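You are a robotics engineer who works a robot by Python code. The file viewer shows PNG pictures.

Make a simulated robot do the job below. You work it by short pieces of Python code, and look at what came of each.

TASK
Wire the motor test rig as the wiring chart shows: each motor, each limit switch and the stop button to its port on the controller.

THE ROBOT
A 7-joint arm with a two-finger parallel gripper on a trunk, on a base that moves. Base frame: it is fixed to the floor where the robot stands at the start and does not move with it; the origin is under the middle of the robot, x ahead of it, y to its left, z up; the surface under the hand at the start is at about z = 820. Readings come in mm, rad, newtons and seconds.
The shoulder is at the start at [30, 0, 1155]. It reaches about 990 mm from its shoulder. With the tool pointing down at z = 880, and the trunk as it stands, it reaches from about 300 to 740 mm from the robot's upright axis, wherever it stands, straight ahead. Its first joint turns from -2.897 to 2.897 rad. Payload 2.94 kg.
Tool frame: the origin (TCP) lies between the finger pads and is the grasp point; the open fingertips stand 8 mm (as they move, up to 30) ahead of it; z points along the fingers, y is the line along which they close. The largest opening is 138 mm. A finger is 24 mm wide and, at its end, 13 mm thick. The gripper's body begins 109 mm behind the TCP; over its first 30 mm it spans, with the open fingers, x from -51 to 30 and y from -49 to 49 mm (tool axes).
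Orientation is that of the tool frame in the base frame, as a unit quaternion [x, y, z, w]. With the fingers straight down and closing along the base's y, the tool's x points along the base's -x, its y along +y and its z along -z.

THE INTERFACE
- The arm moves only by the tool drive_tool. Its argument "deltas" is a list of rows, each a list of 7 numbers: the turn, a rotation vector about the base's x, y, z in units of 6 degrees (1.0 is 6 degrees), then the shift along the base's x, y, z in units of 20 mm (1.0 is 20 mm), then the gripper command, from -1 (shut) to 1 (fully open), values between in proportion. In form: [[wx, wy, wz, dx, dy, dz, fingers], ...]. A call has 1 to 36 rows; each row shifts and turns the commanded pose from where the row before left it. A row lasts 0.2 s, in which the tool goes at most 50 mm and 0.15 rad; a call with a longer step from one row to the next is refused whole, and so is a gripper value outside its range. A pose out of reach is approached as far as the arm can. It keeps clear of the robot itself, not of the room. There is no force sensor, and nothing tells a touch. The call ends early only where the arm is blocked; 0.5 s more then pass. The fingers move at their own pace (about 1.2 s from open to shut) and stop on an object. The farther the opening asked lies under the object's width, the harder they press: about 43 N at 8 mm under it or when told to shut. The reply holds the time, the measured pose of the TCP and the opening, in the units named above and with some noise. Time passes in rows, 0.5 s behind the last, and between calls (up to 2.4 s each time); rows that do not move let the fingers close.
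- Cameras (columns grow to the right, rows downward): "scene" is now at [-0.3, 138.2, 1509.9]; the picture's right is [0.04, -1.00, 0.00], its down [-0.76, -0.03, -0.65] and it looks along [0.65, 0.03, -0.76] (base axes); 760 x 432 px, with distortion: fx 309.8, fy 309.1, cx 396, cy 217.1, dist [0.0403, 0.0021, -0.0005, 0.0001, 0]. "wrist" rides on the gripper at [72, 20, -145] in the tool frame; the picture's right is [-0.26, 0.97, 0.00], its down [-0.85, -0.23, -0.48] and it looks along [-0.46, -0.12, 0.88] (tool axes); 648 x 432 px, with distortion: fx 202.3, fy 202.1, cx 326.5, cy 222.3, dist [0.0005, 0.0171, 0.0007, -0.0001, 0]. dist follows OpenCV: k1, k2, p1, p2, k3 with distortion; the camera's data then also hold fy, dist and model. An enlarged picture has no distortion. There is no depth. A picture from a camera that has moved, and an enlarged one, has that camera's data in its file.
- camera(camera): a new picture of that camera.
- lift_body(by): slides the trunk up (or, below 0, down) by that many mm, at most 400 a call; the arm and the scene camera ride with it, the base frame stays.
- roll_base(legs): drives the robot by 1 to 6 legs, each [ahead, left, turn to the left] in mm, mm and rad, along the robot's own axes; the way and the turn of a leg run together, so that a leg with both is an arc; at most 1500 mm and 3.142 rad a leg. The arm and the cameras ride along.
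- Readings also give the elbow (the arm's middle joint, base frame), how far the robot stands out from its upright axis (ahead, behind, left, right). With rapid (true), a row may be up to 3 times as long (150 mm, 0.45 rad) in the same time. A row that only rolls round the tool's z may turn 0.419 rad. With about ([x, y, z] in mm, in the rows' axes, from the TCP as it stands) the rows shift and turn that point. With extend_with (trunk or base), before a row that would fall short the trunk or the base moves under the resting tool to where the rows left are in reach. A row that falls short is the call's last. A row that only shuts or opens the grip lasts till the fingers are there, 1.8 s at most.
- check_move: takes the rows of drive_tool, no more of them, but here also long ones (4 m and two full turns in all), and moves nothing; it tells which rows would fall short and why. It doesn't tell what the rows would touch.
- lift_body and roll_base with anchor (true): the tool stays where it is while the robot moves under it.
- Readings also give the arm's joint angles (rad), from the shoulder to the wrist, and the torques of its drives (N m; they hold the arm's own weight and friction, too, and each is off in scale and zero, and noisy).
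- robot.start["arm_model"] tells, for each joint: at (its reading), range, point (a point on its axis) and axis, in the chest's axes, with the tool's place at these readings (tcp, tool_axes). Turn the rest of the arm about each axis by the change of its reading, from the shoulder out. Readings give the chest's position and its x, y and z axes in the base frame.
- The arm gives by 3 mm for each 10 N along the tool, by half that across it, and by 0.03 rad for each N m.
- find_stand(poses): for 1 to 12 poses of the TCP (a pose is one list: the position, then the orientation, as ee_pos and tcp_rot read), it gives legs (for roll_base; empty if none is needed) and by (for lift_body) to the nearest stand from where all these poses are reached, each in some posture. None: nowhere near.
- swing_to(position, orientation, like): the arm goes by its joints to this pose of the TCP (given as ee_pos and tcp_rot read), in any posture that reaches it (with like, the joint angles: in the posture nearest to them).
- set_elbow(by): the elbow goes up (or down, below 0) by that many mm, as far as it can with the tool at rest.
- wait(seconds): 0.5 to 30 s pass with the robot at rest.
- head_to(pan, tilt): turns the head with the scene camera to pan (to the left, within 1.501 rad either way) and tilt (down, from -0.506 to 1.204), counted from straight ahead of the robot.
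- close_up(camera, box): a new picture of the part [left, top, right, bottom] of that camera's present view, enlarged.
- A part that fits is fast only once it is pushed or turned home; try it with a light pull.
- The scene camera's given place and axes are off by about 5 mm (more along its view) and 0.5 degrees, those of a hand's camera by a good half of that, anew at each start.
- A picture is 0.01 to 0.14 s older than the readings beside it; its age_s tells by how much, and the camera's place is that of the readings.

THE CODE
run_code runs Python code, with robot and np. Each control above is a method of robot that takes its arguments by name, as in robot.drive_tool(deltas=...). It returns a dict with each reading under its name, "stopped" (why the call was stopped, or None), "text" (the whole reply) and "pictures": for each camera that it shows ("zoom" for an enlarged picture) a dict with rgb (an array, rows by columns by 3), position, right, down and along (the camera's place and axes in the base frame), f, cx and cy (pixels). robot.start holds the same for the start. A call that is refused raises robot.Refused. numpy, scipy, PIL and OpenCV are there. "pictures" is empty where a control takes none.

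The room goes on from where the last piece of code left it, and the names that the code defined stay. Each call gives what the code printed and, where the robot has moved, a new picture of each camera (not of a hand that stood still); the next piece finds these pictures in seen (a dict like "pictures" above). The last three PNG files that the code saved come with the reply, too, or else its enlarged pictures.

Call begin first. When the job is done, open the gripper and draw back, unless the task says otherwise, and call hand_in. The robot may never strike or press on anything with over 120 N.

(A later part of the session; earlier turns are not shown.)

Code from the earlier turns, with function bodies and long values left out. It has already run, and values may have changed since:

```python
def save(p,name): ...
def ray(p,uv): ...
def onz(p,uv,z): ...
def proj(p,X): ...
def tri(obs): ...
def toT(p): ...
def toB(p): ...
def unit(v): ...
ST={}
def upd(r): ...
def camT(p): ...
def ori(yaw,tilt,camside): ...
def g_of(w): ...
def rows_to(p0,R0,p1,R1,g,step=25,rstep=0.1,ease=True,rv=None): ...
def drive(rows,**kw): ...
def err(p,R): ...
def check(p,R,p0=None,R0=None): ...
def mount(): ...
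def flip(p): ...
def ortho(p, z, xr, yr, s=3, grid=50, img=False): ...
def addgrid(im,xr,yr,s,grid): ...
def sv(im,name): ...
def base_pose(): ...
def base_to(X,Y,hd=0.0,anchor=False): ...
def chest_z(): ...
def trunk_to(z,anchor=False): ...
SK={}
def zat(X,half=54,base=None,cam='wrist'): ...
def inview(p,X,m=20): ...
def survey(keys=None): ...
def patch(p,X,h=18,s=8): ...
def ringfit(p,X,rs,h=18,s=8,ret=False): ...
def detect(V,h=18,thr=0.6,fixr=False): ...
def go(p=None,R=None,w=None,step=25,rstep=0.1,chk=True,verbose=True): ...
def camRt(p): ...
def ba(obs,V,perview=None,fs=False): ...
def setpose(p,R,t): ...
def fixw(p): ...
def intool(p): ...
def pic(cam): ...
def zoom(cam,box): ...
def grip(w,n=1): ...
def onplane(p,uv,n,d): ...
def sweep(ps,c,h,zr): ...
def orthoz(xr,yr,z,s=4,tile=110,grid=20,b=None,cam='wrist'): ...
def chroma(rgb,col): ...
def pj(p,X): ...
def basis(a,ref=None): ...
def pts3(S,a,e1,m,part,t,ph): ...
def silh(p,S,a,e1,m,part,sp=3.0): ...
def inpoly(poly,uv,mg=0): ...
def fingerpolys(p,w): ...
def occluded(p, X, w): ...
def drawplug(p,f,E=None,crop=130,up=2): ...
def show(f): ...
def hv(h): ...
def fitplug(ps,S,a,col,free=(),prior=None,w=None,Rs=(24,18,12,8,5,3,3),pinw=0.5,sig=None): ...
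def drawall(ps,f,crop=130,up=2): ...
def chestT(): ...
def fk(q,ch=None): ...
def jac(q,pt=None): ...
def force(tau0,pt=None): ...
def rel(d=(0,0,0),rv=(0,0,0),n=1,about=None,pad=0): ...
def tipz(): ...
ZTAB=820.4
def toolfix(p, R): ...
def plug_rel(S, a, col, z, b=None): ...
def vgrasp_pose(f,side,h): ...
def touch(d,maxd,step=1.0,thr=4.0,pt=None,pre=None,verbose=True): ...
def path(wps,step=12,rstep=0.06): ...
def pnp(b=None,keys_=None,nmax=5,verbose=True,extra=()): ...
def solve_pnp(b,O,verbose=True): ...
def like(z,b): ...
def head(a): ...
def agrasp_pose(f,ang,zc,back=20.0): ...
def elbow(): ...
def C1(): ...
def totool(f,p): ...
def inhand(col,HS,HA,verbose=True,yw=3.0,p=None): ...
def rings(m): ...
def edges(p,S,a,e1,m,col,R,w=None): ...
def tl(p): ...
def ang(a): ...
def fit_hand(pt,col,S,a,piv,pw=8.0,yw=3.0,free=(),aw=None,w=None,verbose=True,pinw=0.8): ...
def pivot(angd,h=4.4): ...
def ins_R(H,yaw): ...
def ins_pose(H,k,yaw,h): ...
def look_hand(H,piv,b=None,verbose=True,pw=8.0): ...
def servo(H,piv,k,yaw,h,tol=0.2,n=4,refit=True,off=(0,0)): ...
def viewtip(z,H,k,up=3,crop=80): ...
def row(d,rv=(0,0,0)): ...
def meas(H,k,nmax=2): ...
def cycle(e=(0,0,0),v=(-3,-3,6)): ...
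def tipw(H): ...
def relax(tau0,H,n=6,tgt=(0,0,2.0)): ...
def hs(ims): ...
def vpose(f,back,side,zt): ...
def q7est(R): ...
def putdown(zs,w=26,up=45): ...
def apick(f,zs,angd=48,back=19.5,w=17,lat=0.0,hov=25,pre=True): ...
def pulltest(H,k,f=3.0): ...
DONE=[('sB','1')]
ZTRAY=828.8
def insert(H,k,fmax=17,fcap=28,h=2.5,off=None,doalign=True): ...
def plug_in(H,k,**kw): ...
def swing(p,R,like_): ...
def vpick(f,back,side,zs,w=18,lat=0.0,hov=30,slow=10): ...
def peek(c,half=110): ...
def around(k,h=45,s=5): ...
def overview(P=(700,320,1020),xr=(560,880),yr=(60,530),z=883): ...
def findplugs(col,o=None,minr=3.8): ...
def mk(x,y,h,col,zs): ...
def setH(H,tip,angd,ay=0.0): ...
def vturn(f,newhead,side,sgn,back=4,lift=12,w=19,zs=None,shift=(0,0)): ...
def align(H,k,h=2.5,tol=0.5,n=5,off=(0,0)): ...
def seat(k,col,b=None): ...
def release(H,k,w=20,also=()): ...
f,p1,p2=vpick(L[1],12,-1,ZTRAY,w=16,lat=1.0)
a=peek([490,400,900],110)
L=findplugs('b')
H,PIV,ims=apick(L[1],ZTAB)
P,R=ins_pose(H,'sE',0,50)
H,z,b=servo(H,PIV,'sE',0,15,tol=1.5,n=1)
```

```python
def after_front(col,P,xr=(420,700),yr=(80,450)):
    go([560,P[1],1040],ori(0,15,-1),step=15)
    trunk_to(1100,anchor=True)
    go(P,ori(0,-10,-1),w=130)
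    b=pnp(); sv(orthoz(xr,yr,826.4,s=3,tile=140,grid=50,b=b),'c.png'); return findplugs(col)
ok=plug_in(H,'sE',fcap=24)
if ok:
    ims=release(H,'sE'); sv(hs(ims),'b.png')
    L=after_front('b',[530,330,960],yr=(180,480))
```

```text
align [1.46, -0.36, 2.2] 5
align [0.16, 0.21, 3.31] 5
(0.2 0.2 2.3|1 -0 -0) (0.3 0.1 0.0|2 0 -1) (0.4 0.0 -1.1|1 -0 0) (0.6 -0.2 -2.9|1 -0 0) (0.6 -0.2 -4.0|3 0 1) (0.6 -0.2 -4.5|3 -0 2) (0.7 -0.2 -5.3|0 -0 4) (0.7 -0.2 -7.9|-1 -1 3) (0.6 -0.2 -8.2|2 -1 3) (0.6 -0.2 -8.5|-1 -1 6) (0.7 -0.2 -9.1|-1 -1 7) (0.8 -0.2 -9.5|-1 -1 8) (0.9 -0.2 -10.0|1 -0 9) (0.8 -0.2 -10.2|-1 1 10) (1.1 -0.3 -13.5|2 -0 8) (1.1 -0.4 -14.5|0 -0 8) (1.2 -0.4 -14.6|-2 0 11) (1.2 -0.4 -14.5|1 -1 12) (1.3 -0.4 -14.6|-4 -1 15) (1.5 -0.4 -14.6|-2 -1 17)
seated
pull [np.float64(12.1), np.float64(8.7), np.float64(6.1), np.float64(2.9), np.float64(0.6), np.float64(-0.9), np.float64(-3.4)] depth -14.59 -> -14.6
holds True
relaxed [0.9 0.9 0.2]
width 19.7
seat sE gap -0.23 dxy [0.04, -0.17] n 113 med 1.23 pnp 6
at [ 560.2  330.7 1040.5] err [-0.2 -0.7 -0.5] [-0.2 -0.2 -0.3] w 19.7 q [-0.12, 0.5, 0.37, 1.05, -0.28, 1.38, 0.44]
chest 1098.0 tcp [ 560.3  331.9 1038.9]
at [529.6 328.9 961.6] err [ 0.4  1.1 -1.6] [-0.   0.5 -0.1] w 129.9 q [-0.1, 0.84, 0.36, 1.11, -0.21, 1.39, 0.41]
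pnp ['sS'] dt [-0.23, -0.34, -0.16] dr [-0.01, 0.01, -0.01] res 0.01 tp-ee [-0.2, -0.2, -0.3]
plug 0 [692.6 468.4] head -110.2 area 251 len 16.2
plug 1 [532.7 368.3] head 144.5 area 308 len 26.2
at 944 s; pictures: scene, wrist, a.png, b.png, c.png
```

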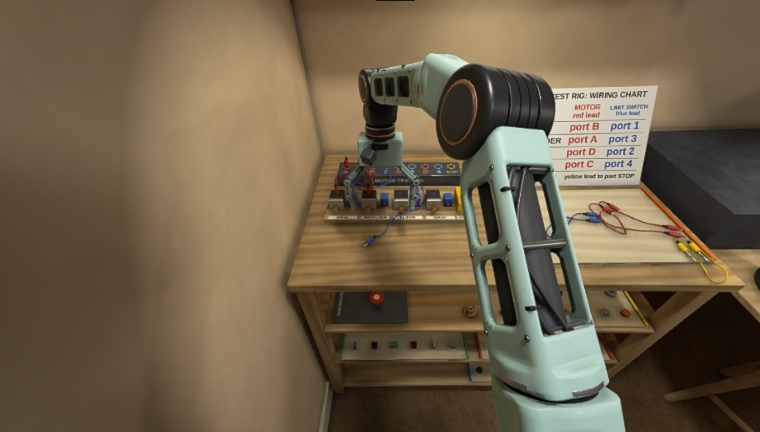

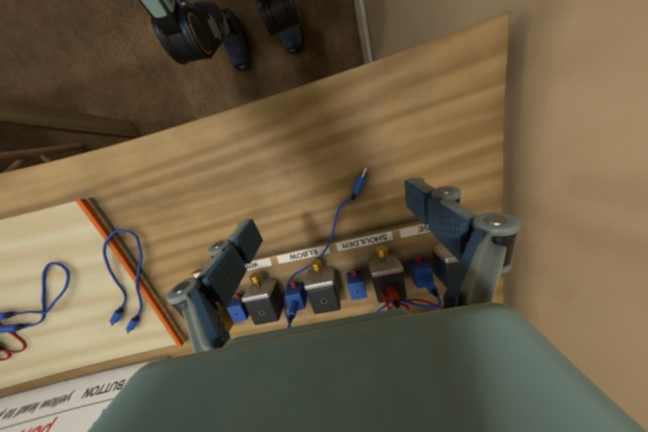

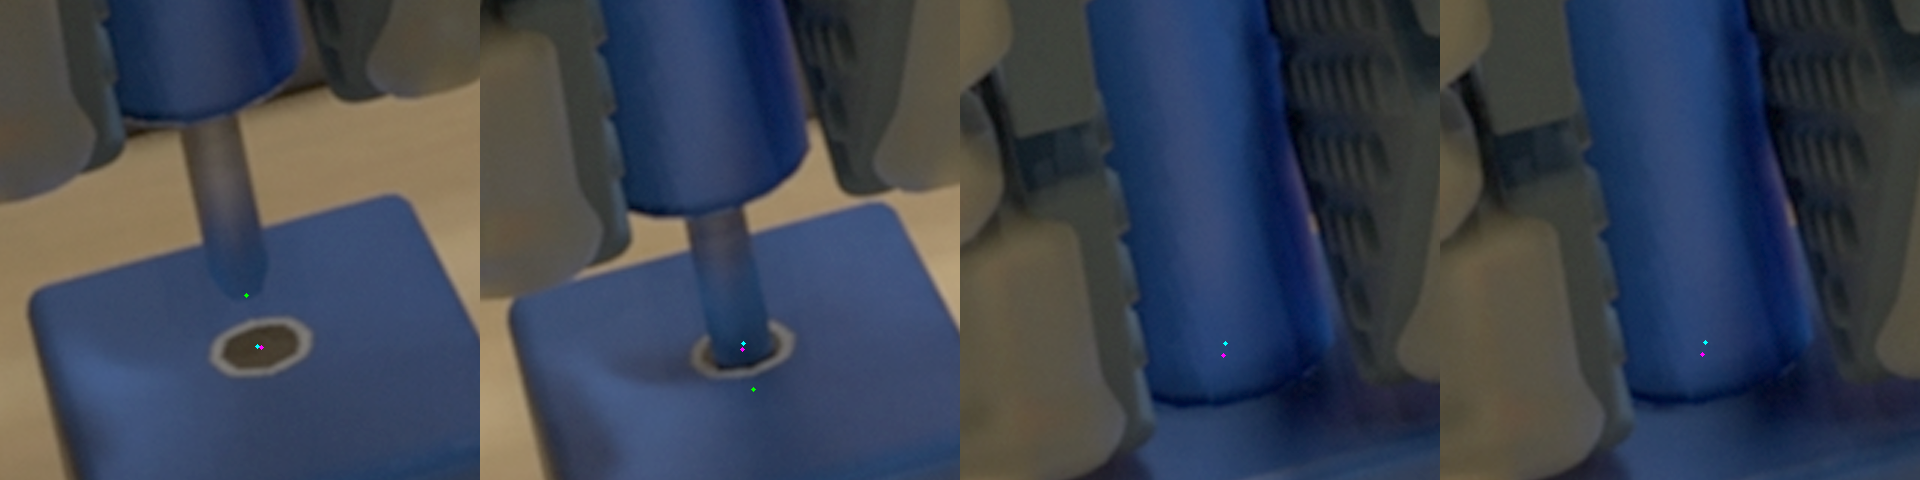

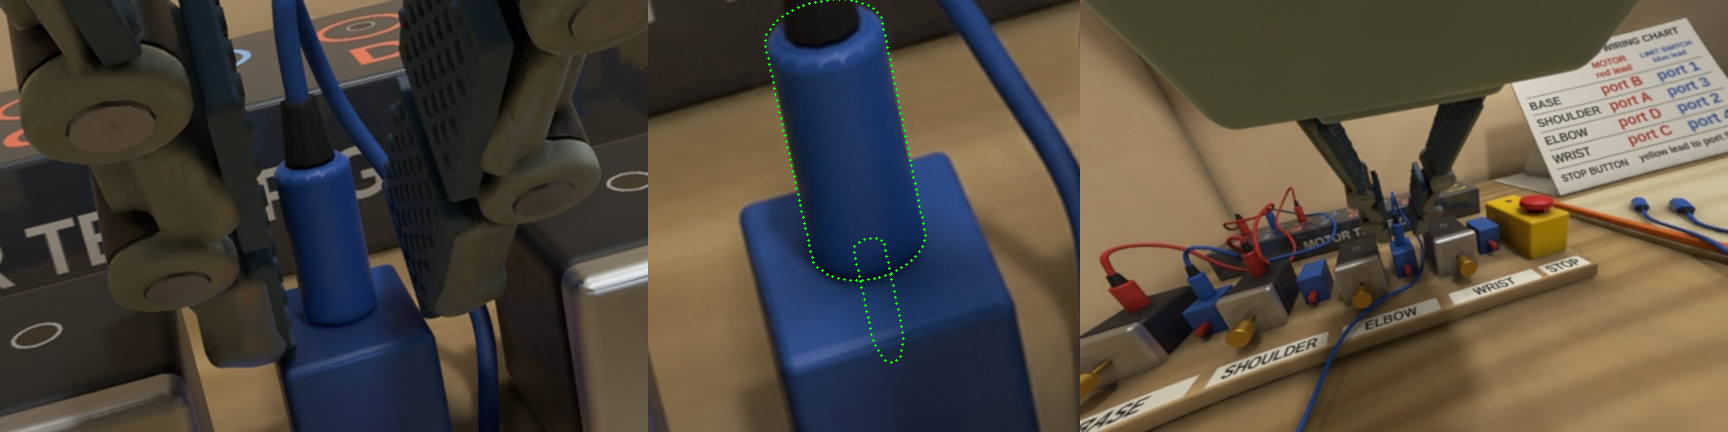

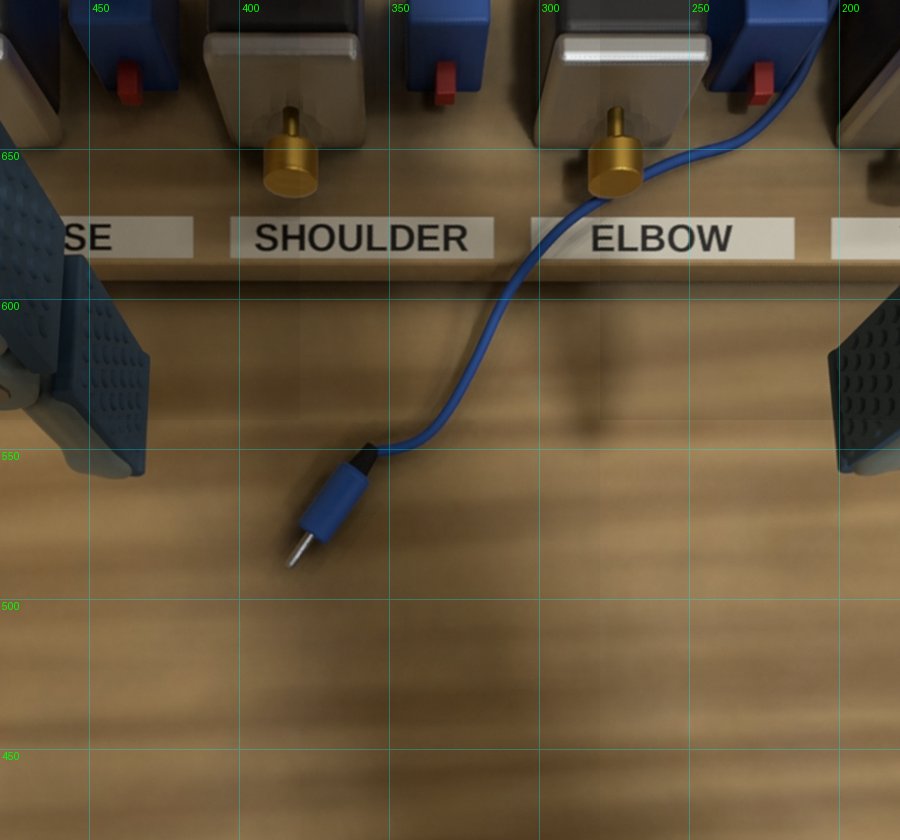

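```python
base_to(20,170,anchor=True)
L=vturn(L[1],92,1,-1,back=10,shift=(-25,-15))
```

```text
base (array([ 22.5, 172.3]), -0.0020000000000000018) tcp [528.3 328.4 960.4]
at [529.6 370.2 908.8] err [ 0.7 -0.2 -1.9] [-0.1  0.1 -0.1] w 18.9 q [-0.25, 0.59, 0.2, 1.68, -0.14, 0.88, 1.12]
S [521.52, 376.35, 826.36] a [-0.813, 0.582, -0.0] head 144.4 n 182 med 0.71 {'rb': 5.95, 'Lb': 26.1, 'rp': 1.6, 'Lp': 13.9, 'ct': 2.5, 'rt': 0.9, 'rr': 3.7}
corr [-1.7  1.   1. ] [-0.2  0.  -0.4]
touch [(1.5, -1.2, 828.3), (3.0, -1.3, 828.7), (4.5, -0.5, 827.6), (6.0, -0.7, 825.2), (7.5, -2.0, 823.2), (9.0, 4.0, 823.1)]
contact height 2.7
width 11.9
turn -52.39349471846538
[-0.42, 0.65, -0.03, 1.73, 0.03, 0.77, 1.91] [524.2 365.6 862.3]
touch [(1.0, 0.1, 825.7), (2.0, 0.0, 824.2), (3.0, 0.2, 822.6), (4.0, 3.1, 822.4)]
width 26.2
plug 0 [525.8 364. ] head 99.8 area 311 len 26.7
at 965 s; pictures: scene, wrist, a.png
```

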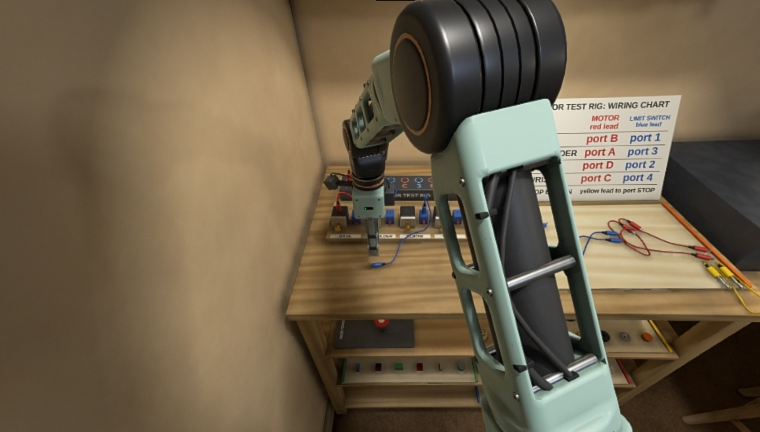

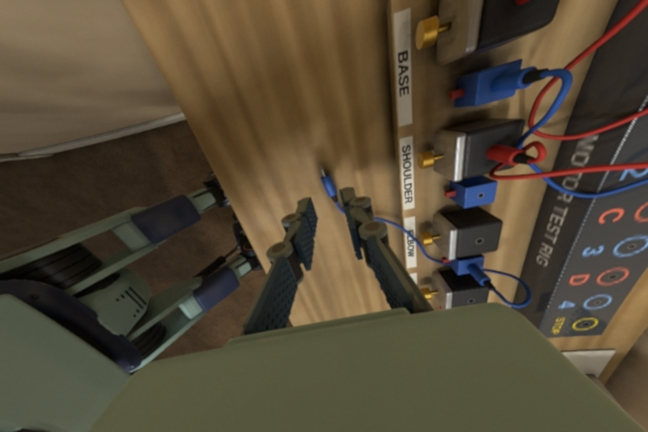

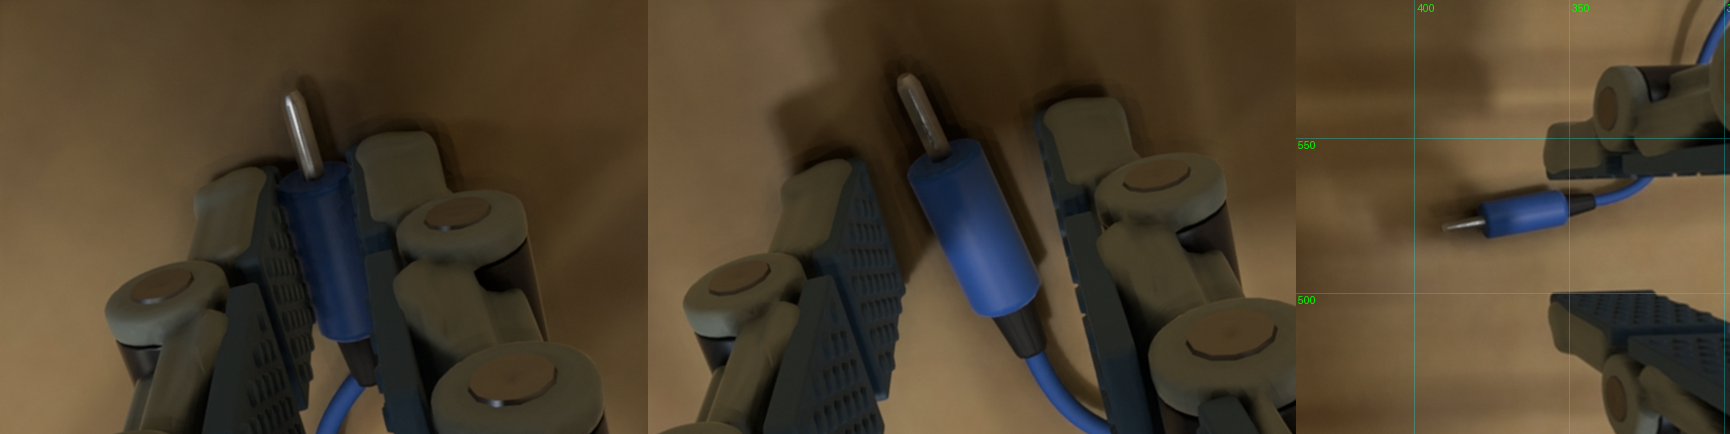

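```python
H,PIV,ims=apick(L[0],ZTAB)
sv(hs(ims),'a.png')
path([([490,280,920],ori(-80,-35,-1)),([490,220,980],ori(-70,-10,-1))],step=10,rstep=0.06); a=pic('wrist')
path([([560,230,1070],ori(-40,5,-1)),([680,280,1110],ori(0,25,-1))],step=10,rstep=0.06); b=pic('wrist'); print(elbow())
trunk_to(980,anchor=True)
path([([780,330,1080],ori(15,42,-1))],step=10,rstep=0.06); c=pic('wrist'); print(elbow())
sv(hs([flip(a),flip(b),flip(c)]),'b.png'); sv(peek([740,300,950],120),'c.png')
```

```text
at [529.4 344.4 911.8] err [-0.5  1.7  0.2] [-0.   0.  -0.3] w 22.6 q [0.34, 0.77, 0.4, 1.73, 0.66, 0.99, 0.92]
elbow [ 312.2   92.  1334.6]
S [522.95, 377.99, 826.35] a [-0.176, 0.984, -0.0] head 100.1 n 99 med 0.57 {'rb': 5.95, 'Lb': 26.1, 'rp': 1.6, 'Lp': 13.9, 'ct': 2.5, 'rt': 0.9, 'rr': 3.7}
corr [-0.4 -0.   1.1] [-0.   0.   0.1]
S [523.31, 377.43, 826.35] a [-0.175, 0.985, -0.0] head 100.1 n 108 med 0.49 {'rb': 5.95, 'Lb': 26.1, 'rp': 1.6, 'Lp': 13.9, 'ct': 2.5, 'rt': 0.9, 'rr': 3.7}
corr [ 0.4 -0.   1.3] [0.1 0.1 0.1]
touch [(1.0, -0.4, 825.3), (2.0, 0.2, 825.1), (3.0, 0.0, 825.1), (4.0, -0.1, 822.8), (5.0, -0.5, 822.3), (6.0, 2.7, 822.3), (7.0, 3.9, 822.2)]
width 11.7
contact height 1.24 table-based S [4.53, 0.39, 35.83] ang 42.1
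hand S [4.17, 0.18, 37.13] ang 43.58 ay -1.08 tip [13.75, -0.08, 47.2] pivoff 0.01 back 18.7 n 70 med 0.29 {}
hand S [3.97, 0.02, 37.31] ang 42.84 ay -1.9 tip [13.42, -0.44, 47.49] pivoff 0.04 back 18.7 n 80 med 0.51 {}
at [491.7 221.1 980.8] err [-1.7 -1.1 -0.8] [ 0.  -0.   0.4] w 11.7 q [0.13, 0.34, 0.17, 1.86, 0.13, 1.0, 1.18]
at [ 677.2  280.  1110.6] err [ 2.8 -0.  -0.6] [-0.1 -0.2 -0.2] w 11.7 q [0.02, 0.43, 0.32, 1.42, -0.3, 0.91, 0.38]
[ 232.   177.4 1414.8]
chest 983.5 tcp [ 677.2  280.1 1110.4]
at [ 780.3  330.7 1078.7] err [-0.3 -0.7  1.3] [ 0.1  0.2 -0.2] w 11.7 q [0.05, 0.56, 0.44, 1.12, -0.3, 0.77, 0.1]
[ 269.8  175.1 1270.3]
at 994 s; pictures: scene, wrist, a.png, b.png, c.png
```

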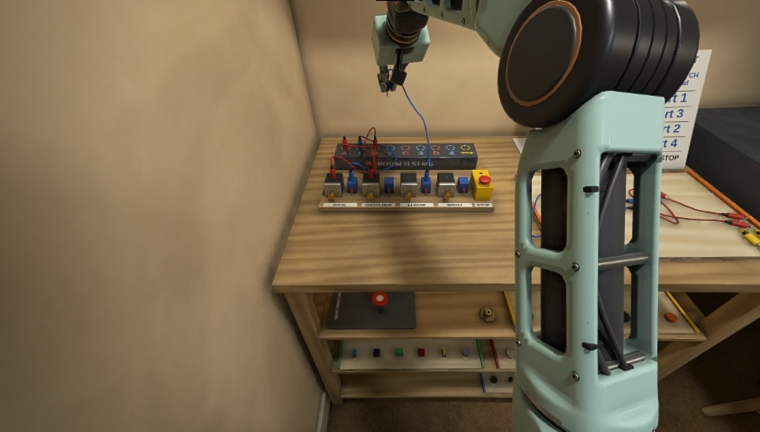

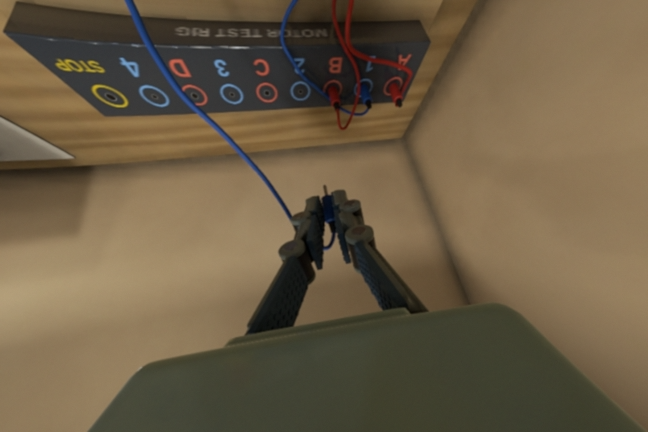

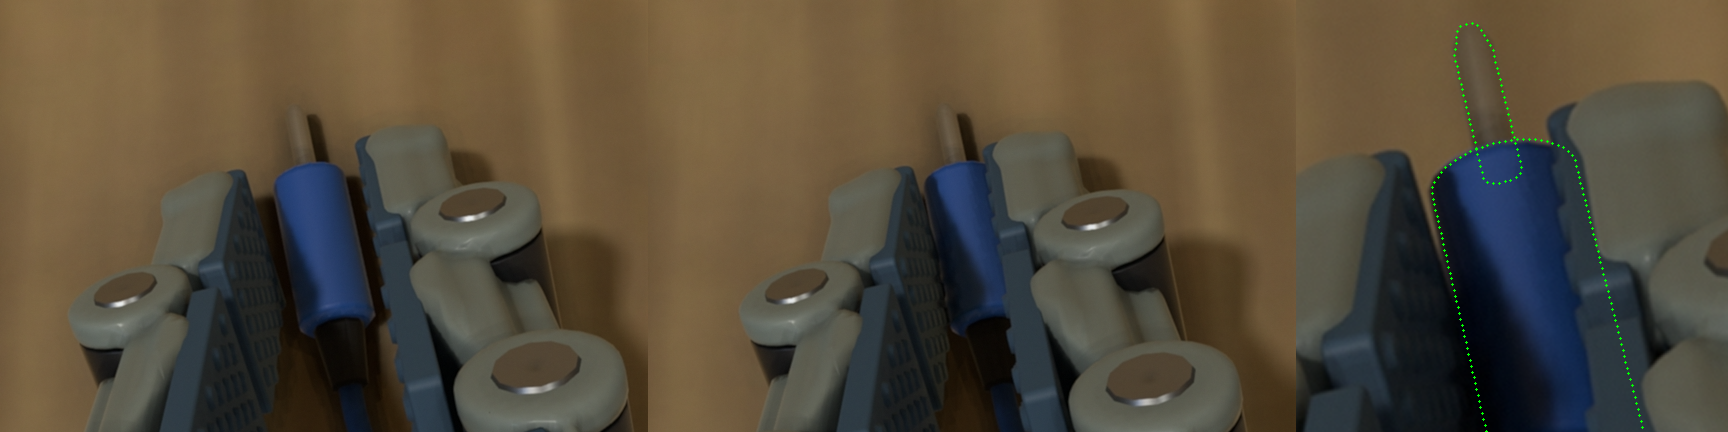

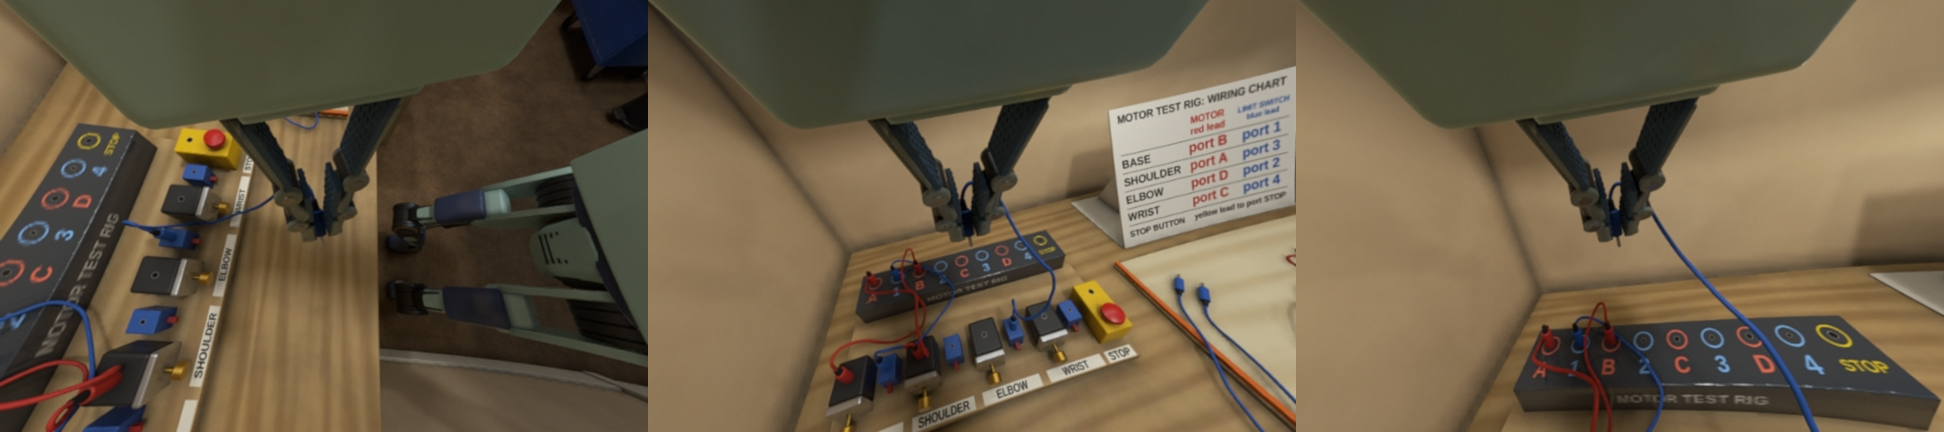

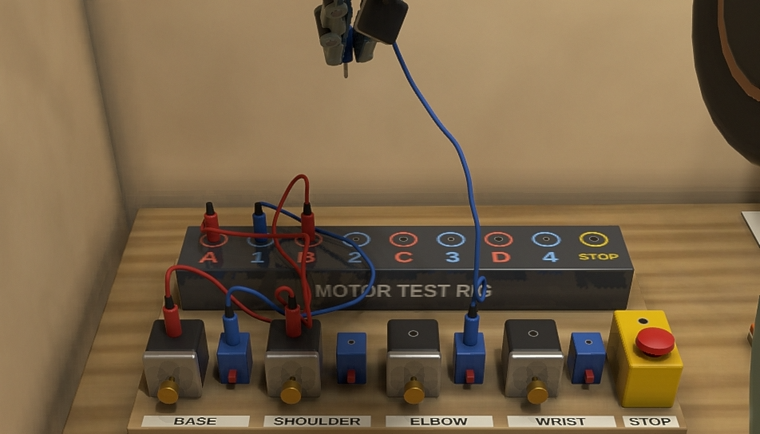

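```python
P,R=ins_pose(H,'2',5,45)
path([(P+[-10,25,40],R),(P,R)],step=8); print(elbow())
H,z,b=servo(H,PIV,'2',5,14,tol=1.5,n=1)
sv(hs([flip(b),flip(z),drawall([tl(z)],H,crop=108)[::-1,::-1]]),'a.png'); sv(peek([770,290,910],80),'b.png')
```

```text
at [793.3 328.6 973.1] err [-0.2  0.6 -0.9] [-0.  -0.3  0.1] w 11.7 q [-0.11, 0.62, 0.22, 1.3, -0.44, 0.53, 0.46]
[ 289.5  206.1 1255.6]
servo e [-0.94, -0.12, -31.74] rv [-0.3, -0.9, 0.2] ang 43.4 tip [13.54, -0.16, 47.15] pnp 6 med 0.47
servo e [-0.64, 1.35, 0.34] rv [0.3, 0.3, 0.2] ang 43.2 tip [13.48, -0.22, 47.23] pnp 6 med 0.51
at 1000 s; pictures: scene, wrist, a.png, b.png
```

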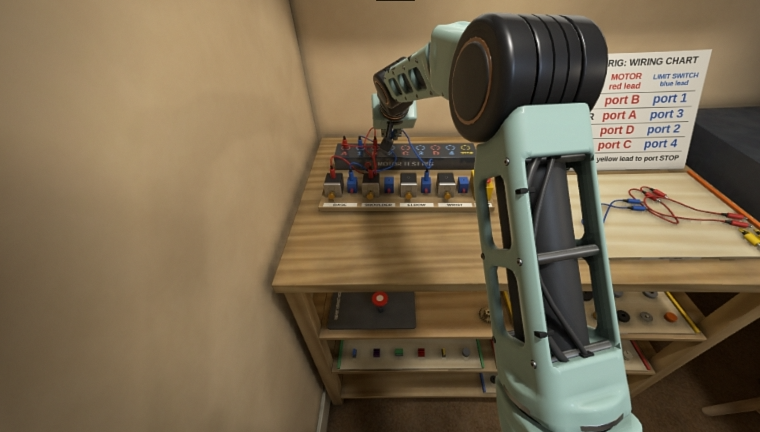

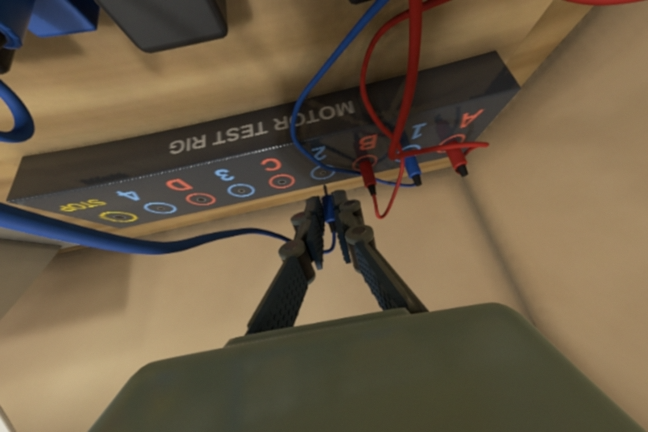

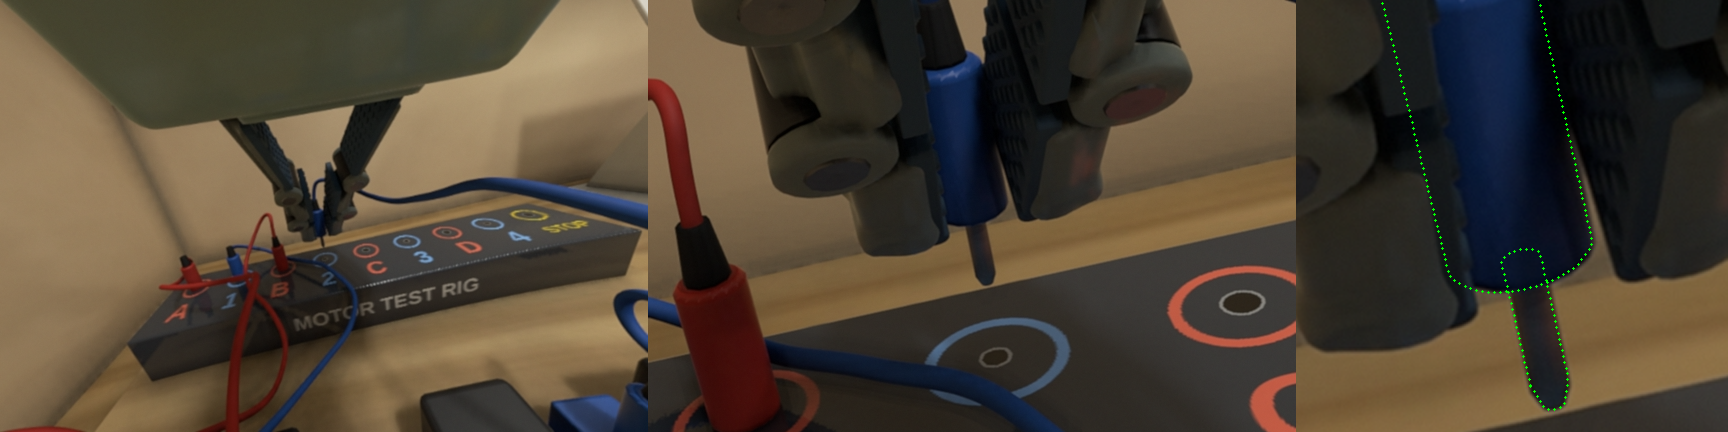

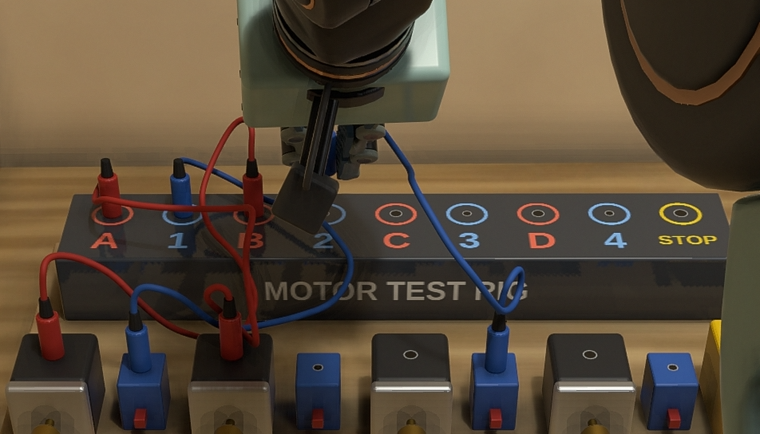

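```python
ok=plug_in(H,'2',fcap=21)
sv(flip(zat(SK['2']+[0,0,12])),'b.png')
```

```text
align [-0.13, 0.09, 2.83] 6
align [0.21, 0.21, 3.06] 5
(0.2 0.2 2.1|-2 -0 1) (0.2 0.1 -0.0|-1 -0 1) (0.3 0.1 -1.3|-1 -0 1) (0.2 0.1 -2.0|-0 -0 1) (1.1 -0.1 -3.6|1 -1 2) (0.9 -0.1 -4.4|1 -1 3) (1.1 -0.2 -5.2|2 -1 4) (1.1 -0.1 -5.6|2 -1 5) (1.1 -0.1 -8.2|1 -1 3) (1.2 -0.2 -8.3|-2 -2 6) (1.0 -0.1 -8.8|0 -1 7) (1.1 -0.1 -9.5|-0 -0 9) (1.3 -0.2 -9.9|-2 -2 11) (1.0 -0.1 -10.0|-0 -1 11) (1.0 -0.0 -10.4|-3 -1 13) (1.1 -0.1 -10.6|-2 -2 15) (1.2 -0.0 -13.9|-0 -1 13) (1.2 -0.0 -14.1|-2 -2 15) (1.2 -0.0 -14.2|-2 -2 16) (1.2 -0.0 -14.3|-2 -2 18)
seated
pull [np.float64(14.3), np.float64(10.9), np.float64(7.4), np.float64(4.8), np.float64(2.3), np.float64(2.4), np.float64(-0.8), np.float64(-0.3), np.float64(-2.9), np.float64(-5.1)] depth -14.35 -> -14.43
holds True
at 1015 s; pictures: scene, wrist, a.png, b.png
```

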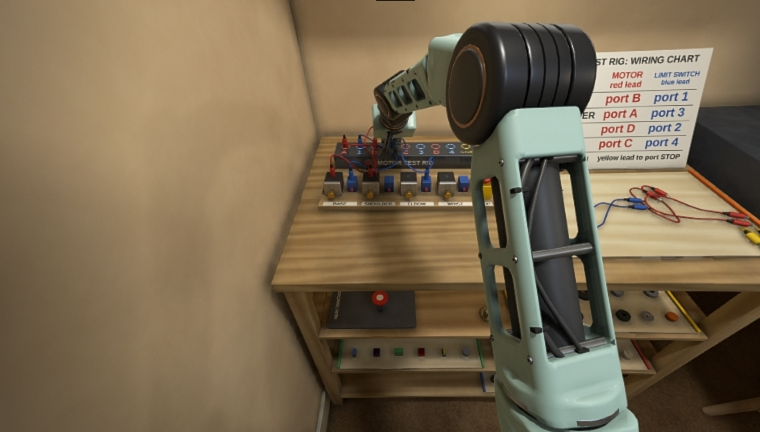

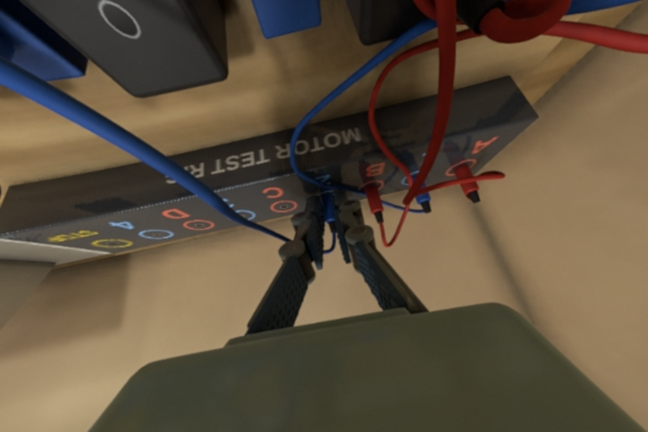

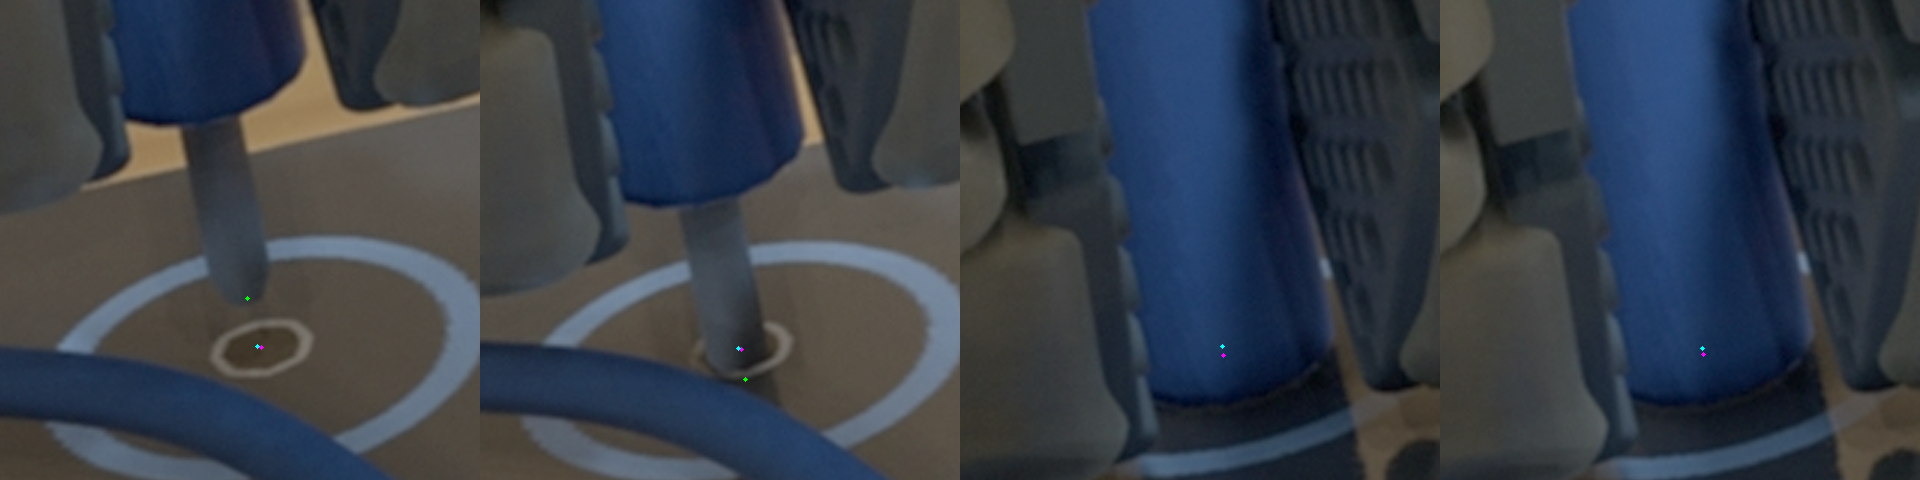

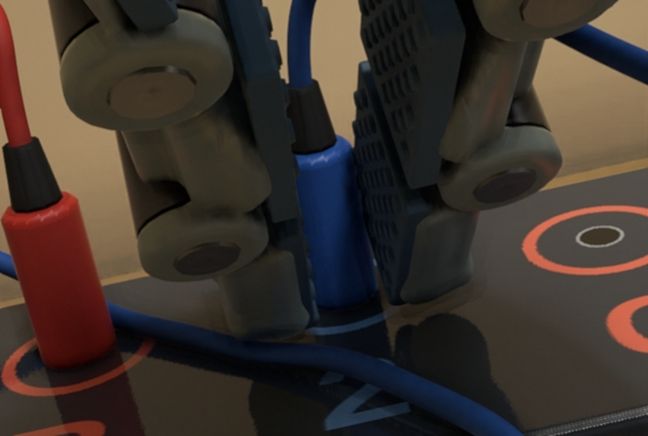

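```python
ims=release(H,'2'); sv(hs(ims),'a.png'); DONE.append(('sE','2'))
go([700,310,1060],ori(5,30,-1),step=15)
trunk_to(1130,anchor=True)
sv(overview((700,250,1050)),'b.png')
```

```text
relaxed [0.6 0.8 3.8]
width 19.7
seat 2 gap -0.38 dxy [0.05, -0.15] n 141 med 0.75 pnp 7
at [ 701.5  310.3 1061.5] err [-1.5 -0.3 -1.5] [ 0.1  0.1 -0.3] w 19.7 q [-0.03, 0.43, 0.32, 1.24, -0.28, 0.98, 0.29]
chest 1126.0 tcp [ 701.8  310.5 1061.2]
at [ 698.8  250.3 1048.7] err [ 1.2 -0.3  1.3] [-0.4 -0.   0.1] w 137.8 q [-0.01, 0.95, 0.3, 0.71, -0.23, 1.54, 0.21]
at 1028 s; pictures: scene, wrist, a.png, b.png
```

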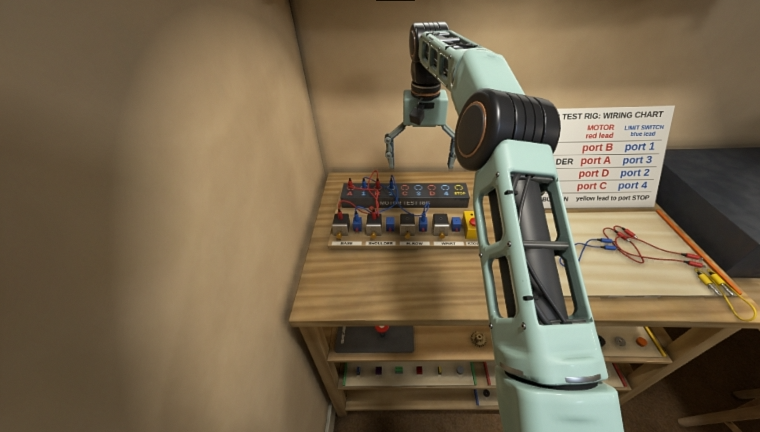

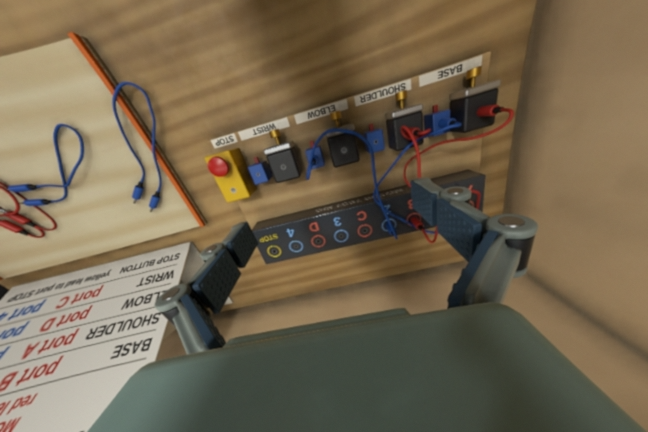

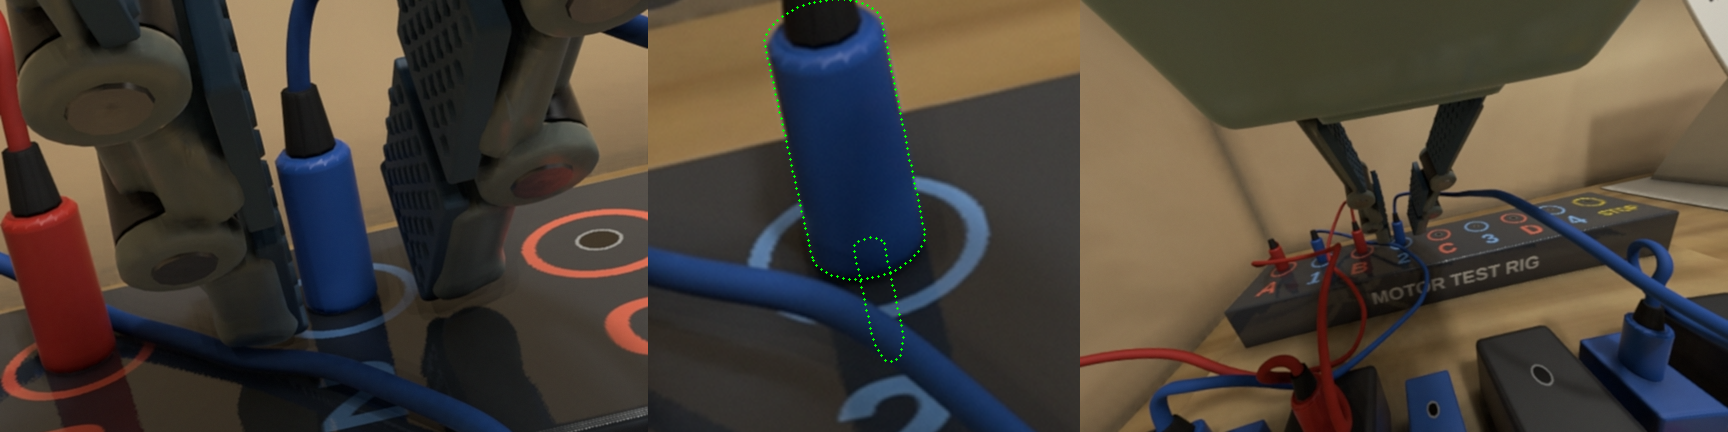

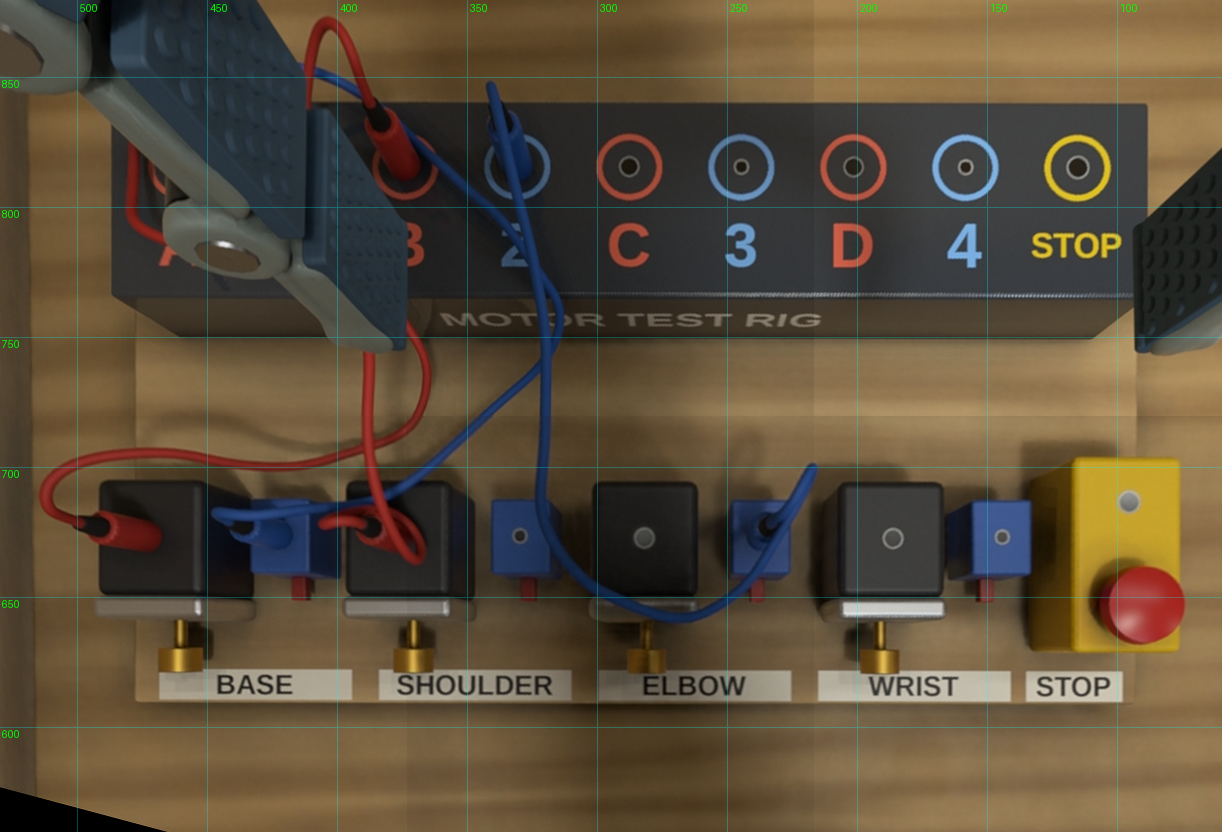

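```python
go([560,170,1060],ori(0,0,-1),w=100)
base_to(50,-170)
trunk_to(1170)
upd(robot.head_to(pan=-0.25,tilt=0.75))
go([620,-400,950],ori(10,-5,-1),w=138); print(elbow())
b=pic('wrist'); sv(orthoz((480,720),(-520,-260),834.8,s=3.2,tile=120,grid=50,b=b),'a.png'); L=findplugs('r')
```

```text
at [ 560.9  170.7 1061.1] err [-0.9 -0.7 -1.1] [0.6 0.3 0.1] w 99.6 q [0.23, 0.42, 0.31, 1.58, -0.15, 1.16, 0.11]
base (array([  49.2, -173.6]), -0.0020000000000000018) tcp [ 587.5 -173.6 1061.6]
chest 1167.4 tcp [ 587.2 -173.7 1102. ]
at [ 620.7 -400.6  951.3] err [-0.7  0.6 -1.3] [-0.2 -0.   0.1] w 137.6 q [0.5, 0.87, 0.22, 1.28, -0.23, 1.1, -0.42]
[ 340.9 -307.6 1375.8]
plug 0 [ 660.  -350.4] head -155.1 area 300 len 26.1
plug 1 [ 648.4 -326.4] head -152.9 area 390 len 26.6
plug 2 [ 573.7 -462.2] head -109.3 area 300 len 26.0
plug 3 [ 548.1 -451.5] head -112.2 area 299 len 26.0
plug 4 [ 493.6 -488.9] head 1.6 area 266 len 27.0
at 1039 s; pictures: scene, wrist, a.png
```

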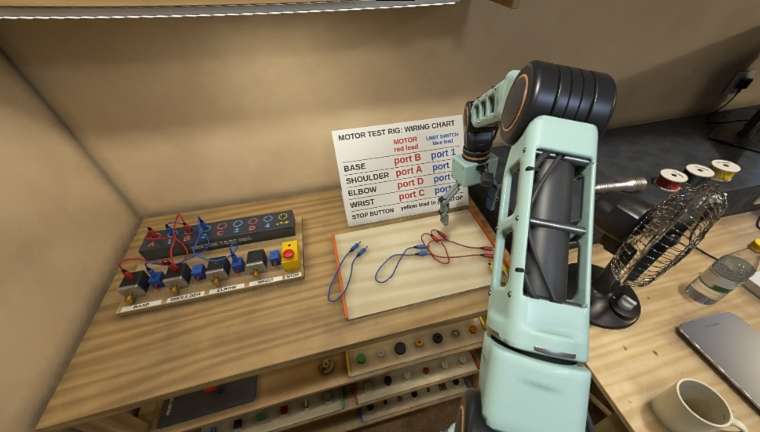

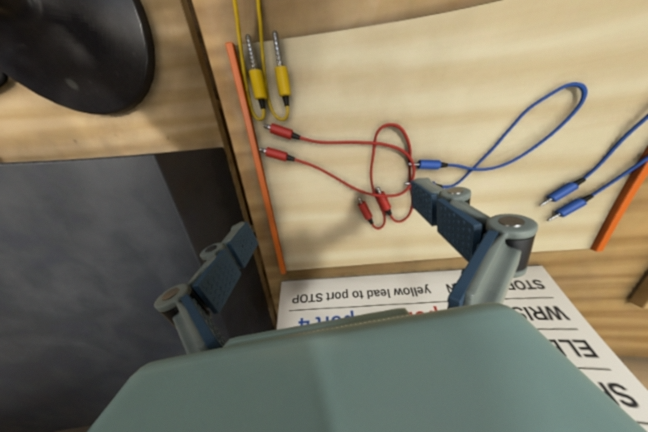

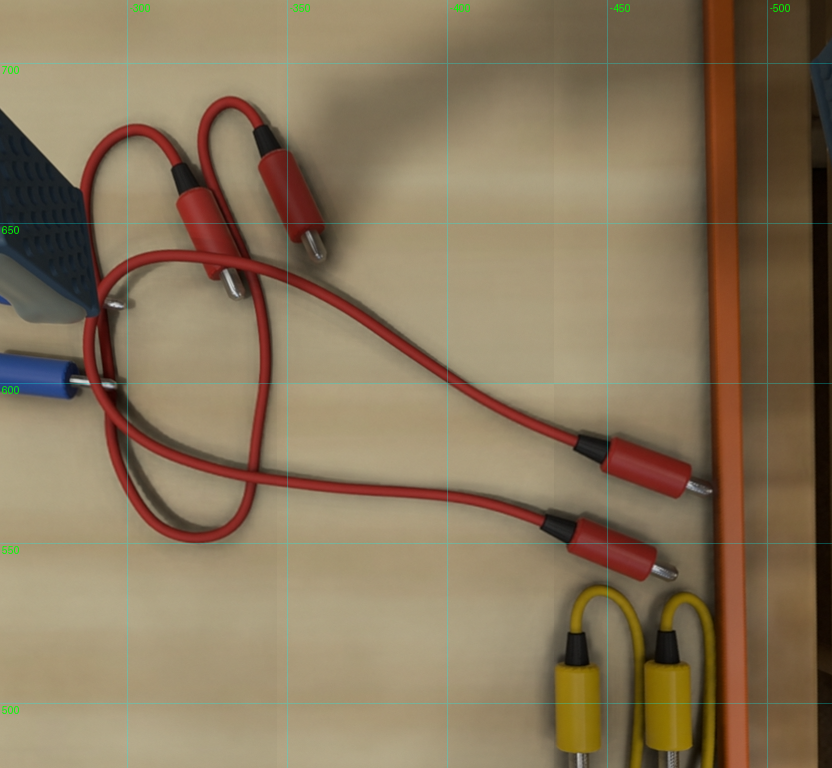

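```python
go([590,-410,960],ori(70,-15,-1),w=22)
H,PIV,ims=apick(L[2],ZTRAY,w=16.5,lat=1.0,back=20)
sv(hs(ims),'a.png')
path([([580,-420,1000],ori(70,-40,-1)),([570,-400,1120],ori(50,-15,-1))],step=8); a=pic('wrist')
path([([550,-380,1210],ori(20,0,-1)),([510,-350,1270],ori(0,0,-1))],step=8); b=pic('wrist')
sv(hs([a['rgb'],b['rgb']]),'b.png')
```

```text
at [ 589.9 -409.2  960.6] err [ 0.1 -0.8 -0.6] [ 0.4  0.1 -0. ] w 21.8 q [0.54, 0.76, 0.34, 1.51, -0.6, 1.0, -1.15]
at [ 579.1 -444.6  918.4] err [ 0.7 -0.   2. ] [-0.3 -0.1  0.1] w 21.8 q [0.18, 0.98, 0.05, 1.44, -0.96, 1.17, -0.77]
elbow [ 392.4 -224.8 1342.4]
S [568.84, -474.24, 834.75] a [-0.352, -0.936, -0.0] head -110.6 n 109 med 0.68 {'rb': 5.95, 'Lb': 26.07, 'rp': 2.66, 'Lp': 9.31, 'ct': 1.78, 'rt': 1.67, 'rr': 3.7}
corr [ 0.8 -0.5 -0.8] [-0.2 -0.2 -1.2]
S [569.34, -475.7, 834.75] a [-0.35, -0.937, -0.0] head -110.5 n 126 med 0.94 {'rb': 5.95, 'Lb': 26.07, 'rp': 2.66, 'Lp': 9.31, 'ct': 1.78, 'rt': 1.67, 'rr': 3.7}
corr [-0.8 -0.3 -0.6] [ 0.4  0.2 -0.1]
touch [(1.0, -1.0, 833.0), (2.0, 0.5, 833.1), (3.0, 0.7, 831.6), (4.0, 1.7, 831.6), (5.0, 5.3, 831.5)]
width 12.1
contact height 2.1 table-based S [4.54, 0.39, 36.59] ang 41.5
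hand S [4.1, -0.09, 37.77] ang 42.09 ay -0.42 tip [10.34, -0.15, 44.68] pivoff 0.01 back 19.1 n 94 med 0.49 {}
hand S [4.01, 0.02, 37.84] ang 41.81 ay -0.97 tip [10.22, -0.14, 44.78] pivoff 0.02 back 19.1 n 101 med 0.49 {}
at [ 569.9 -398.8 1120.8] err [ 0.1 -1.2 -0.8] [-0.2 -0.4 -0.1] w 12.1 q [0.47, 0.57, 0.24, 1.31, -0.37, 1.4, -1.04]
at [ 511.5 -350.3 1269.3] err [-1.5  0.3  0.7] [0.4 0.3 0.1] w 12.1 q [0.52, 0.23, 0.16, 1.35, -0.04, 1.56, -0.35]
at 1066 s; pictures: scene, wrist, a.png, b.png
```

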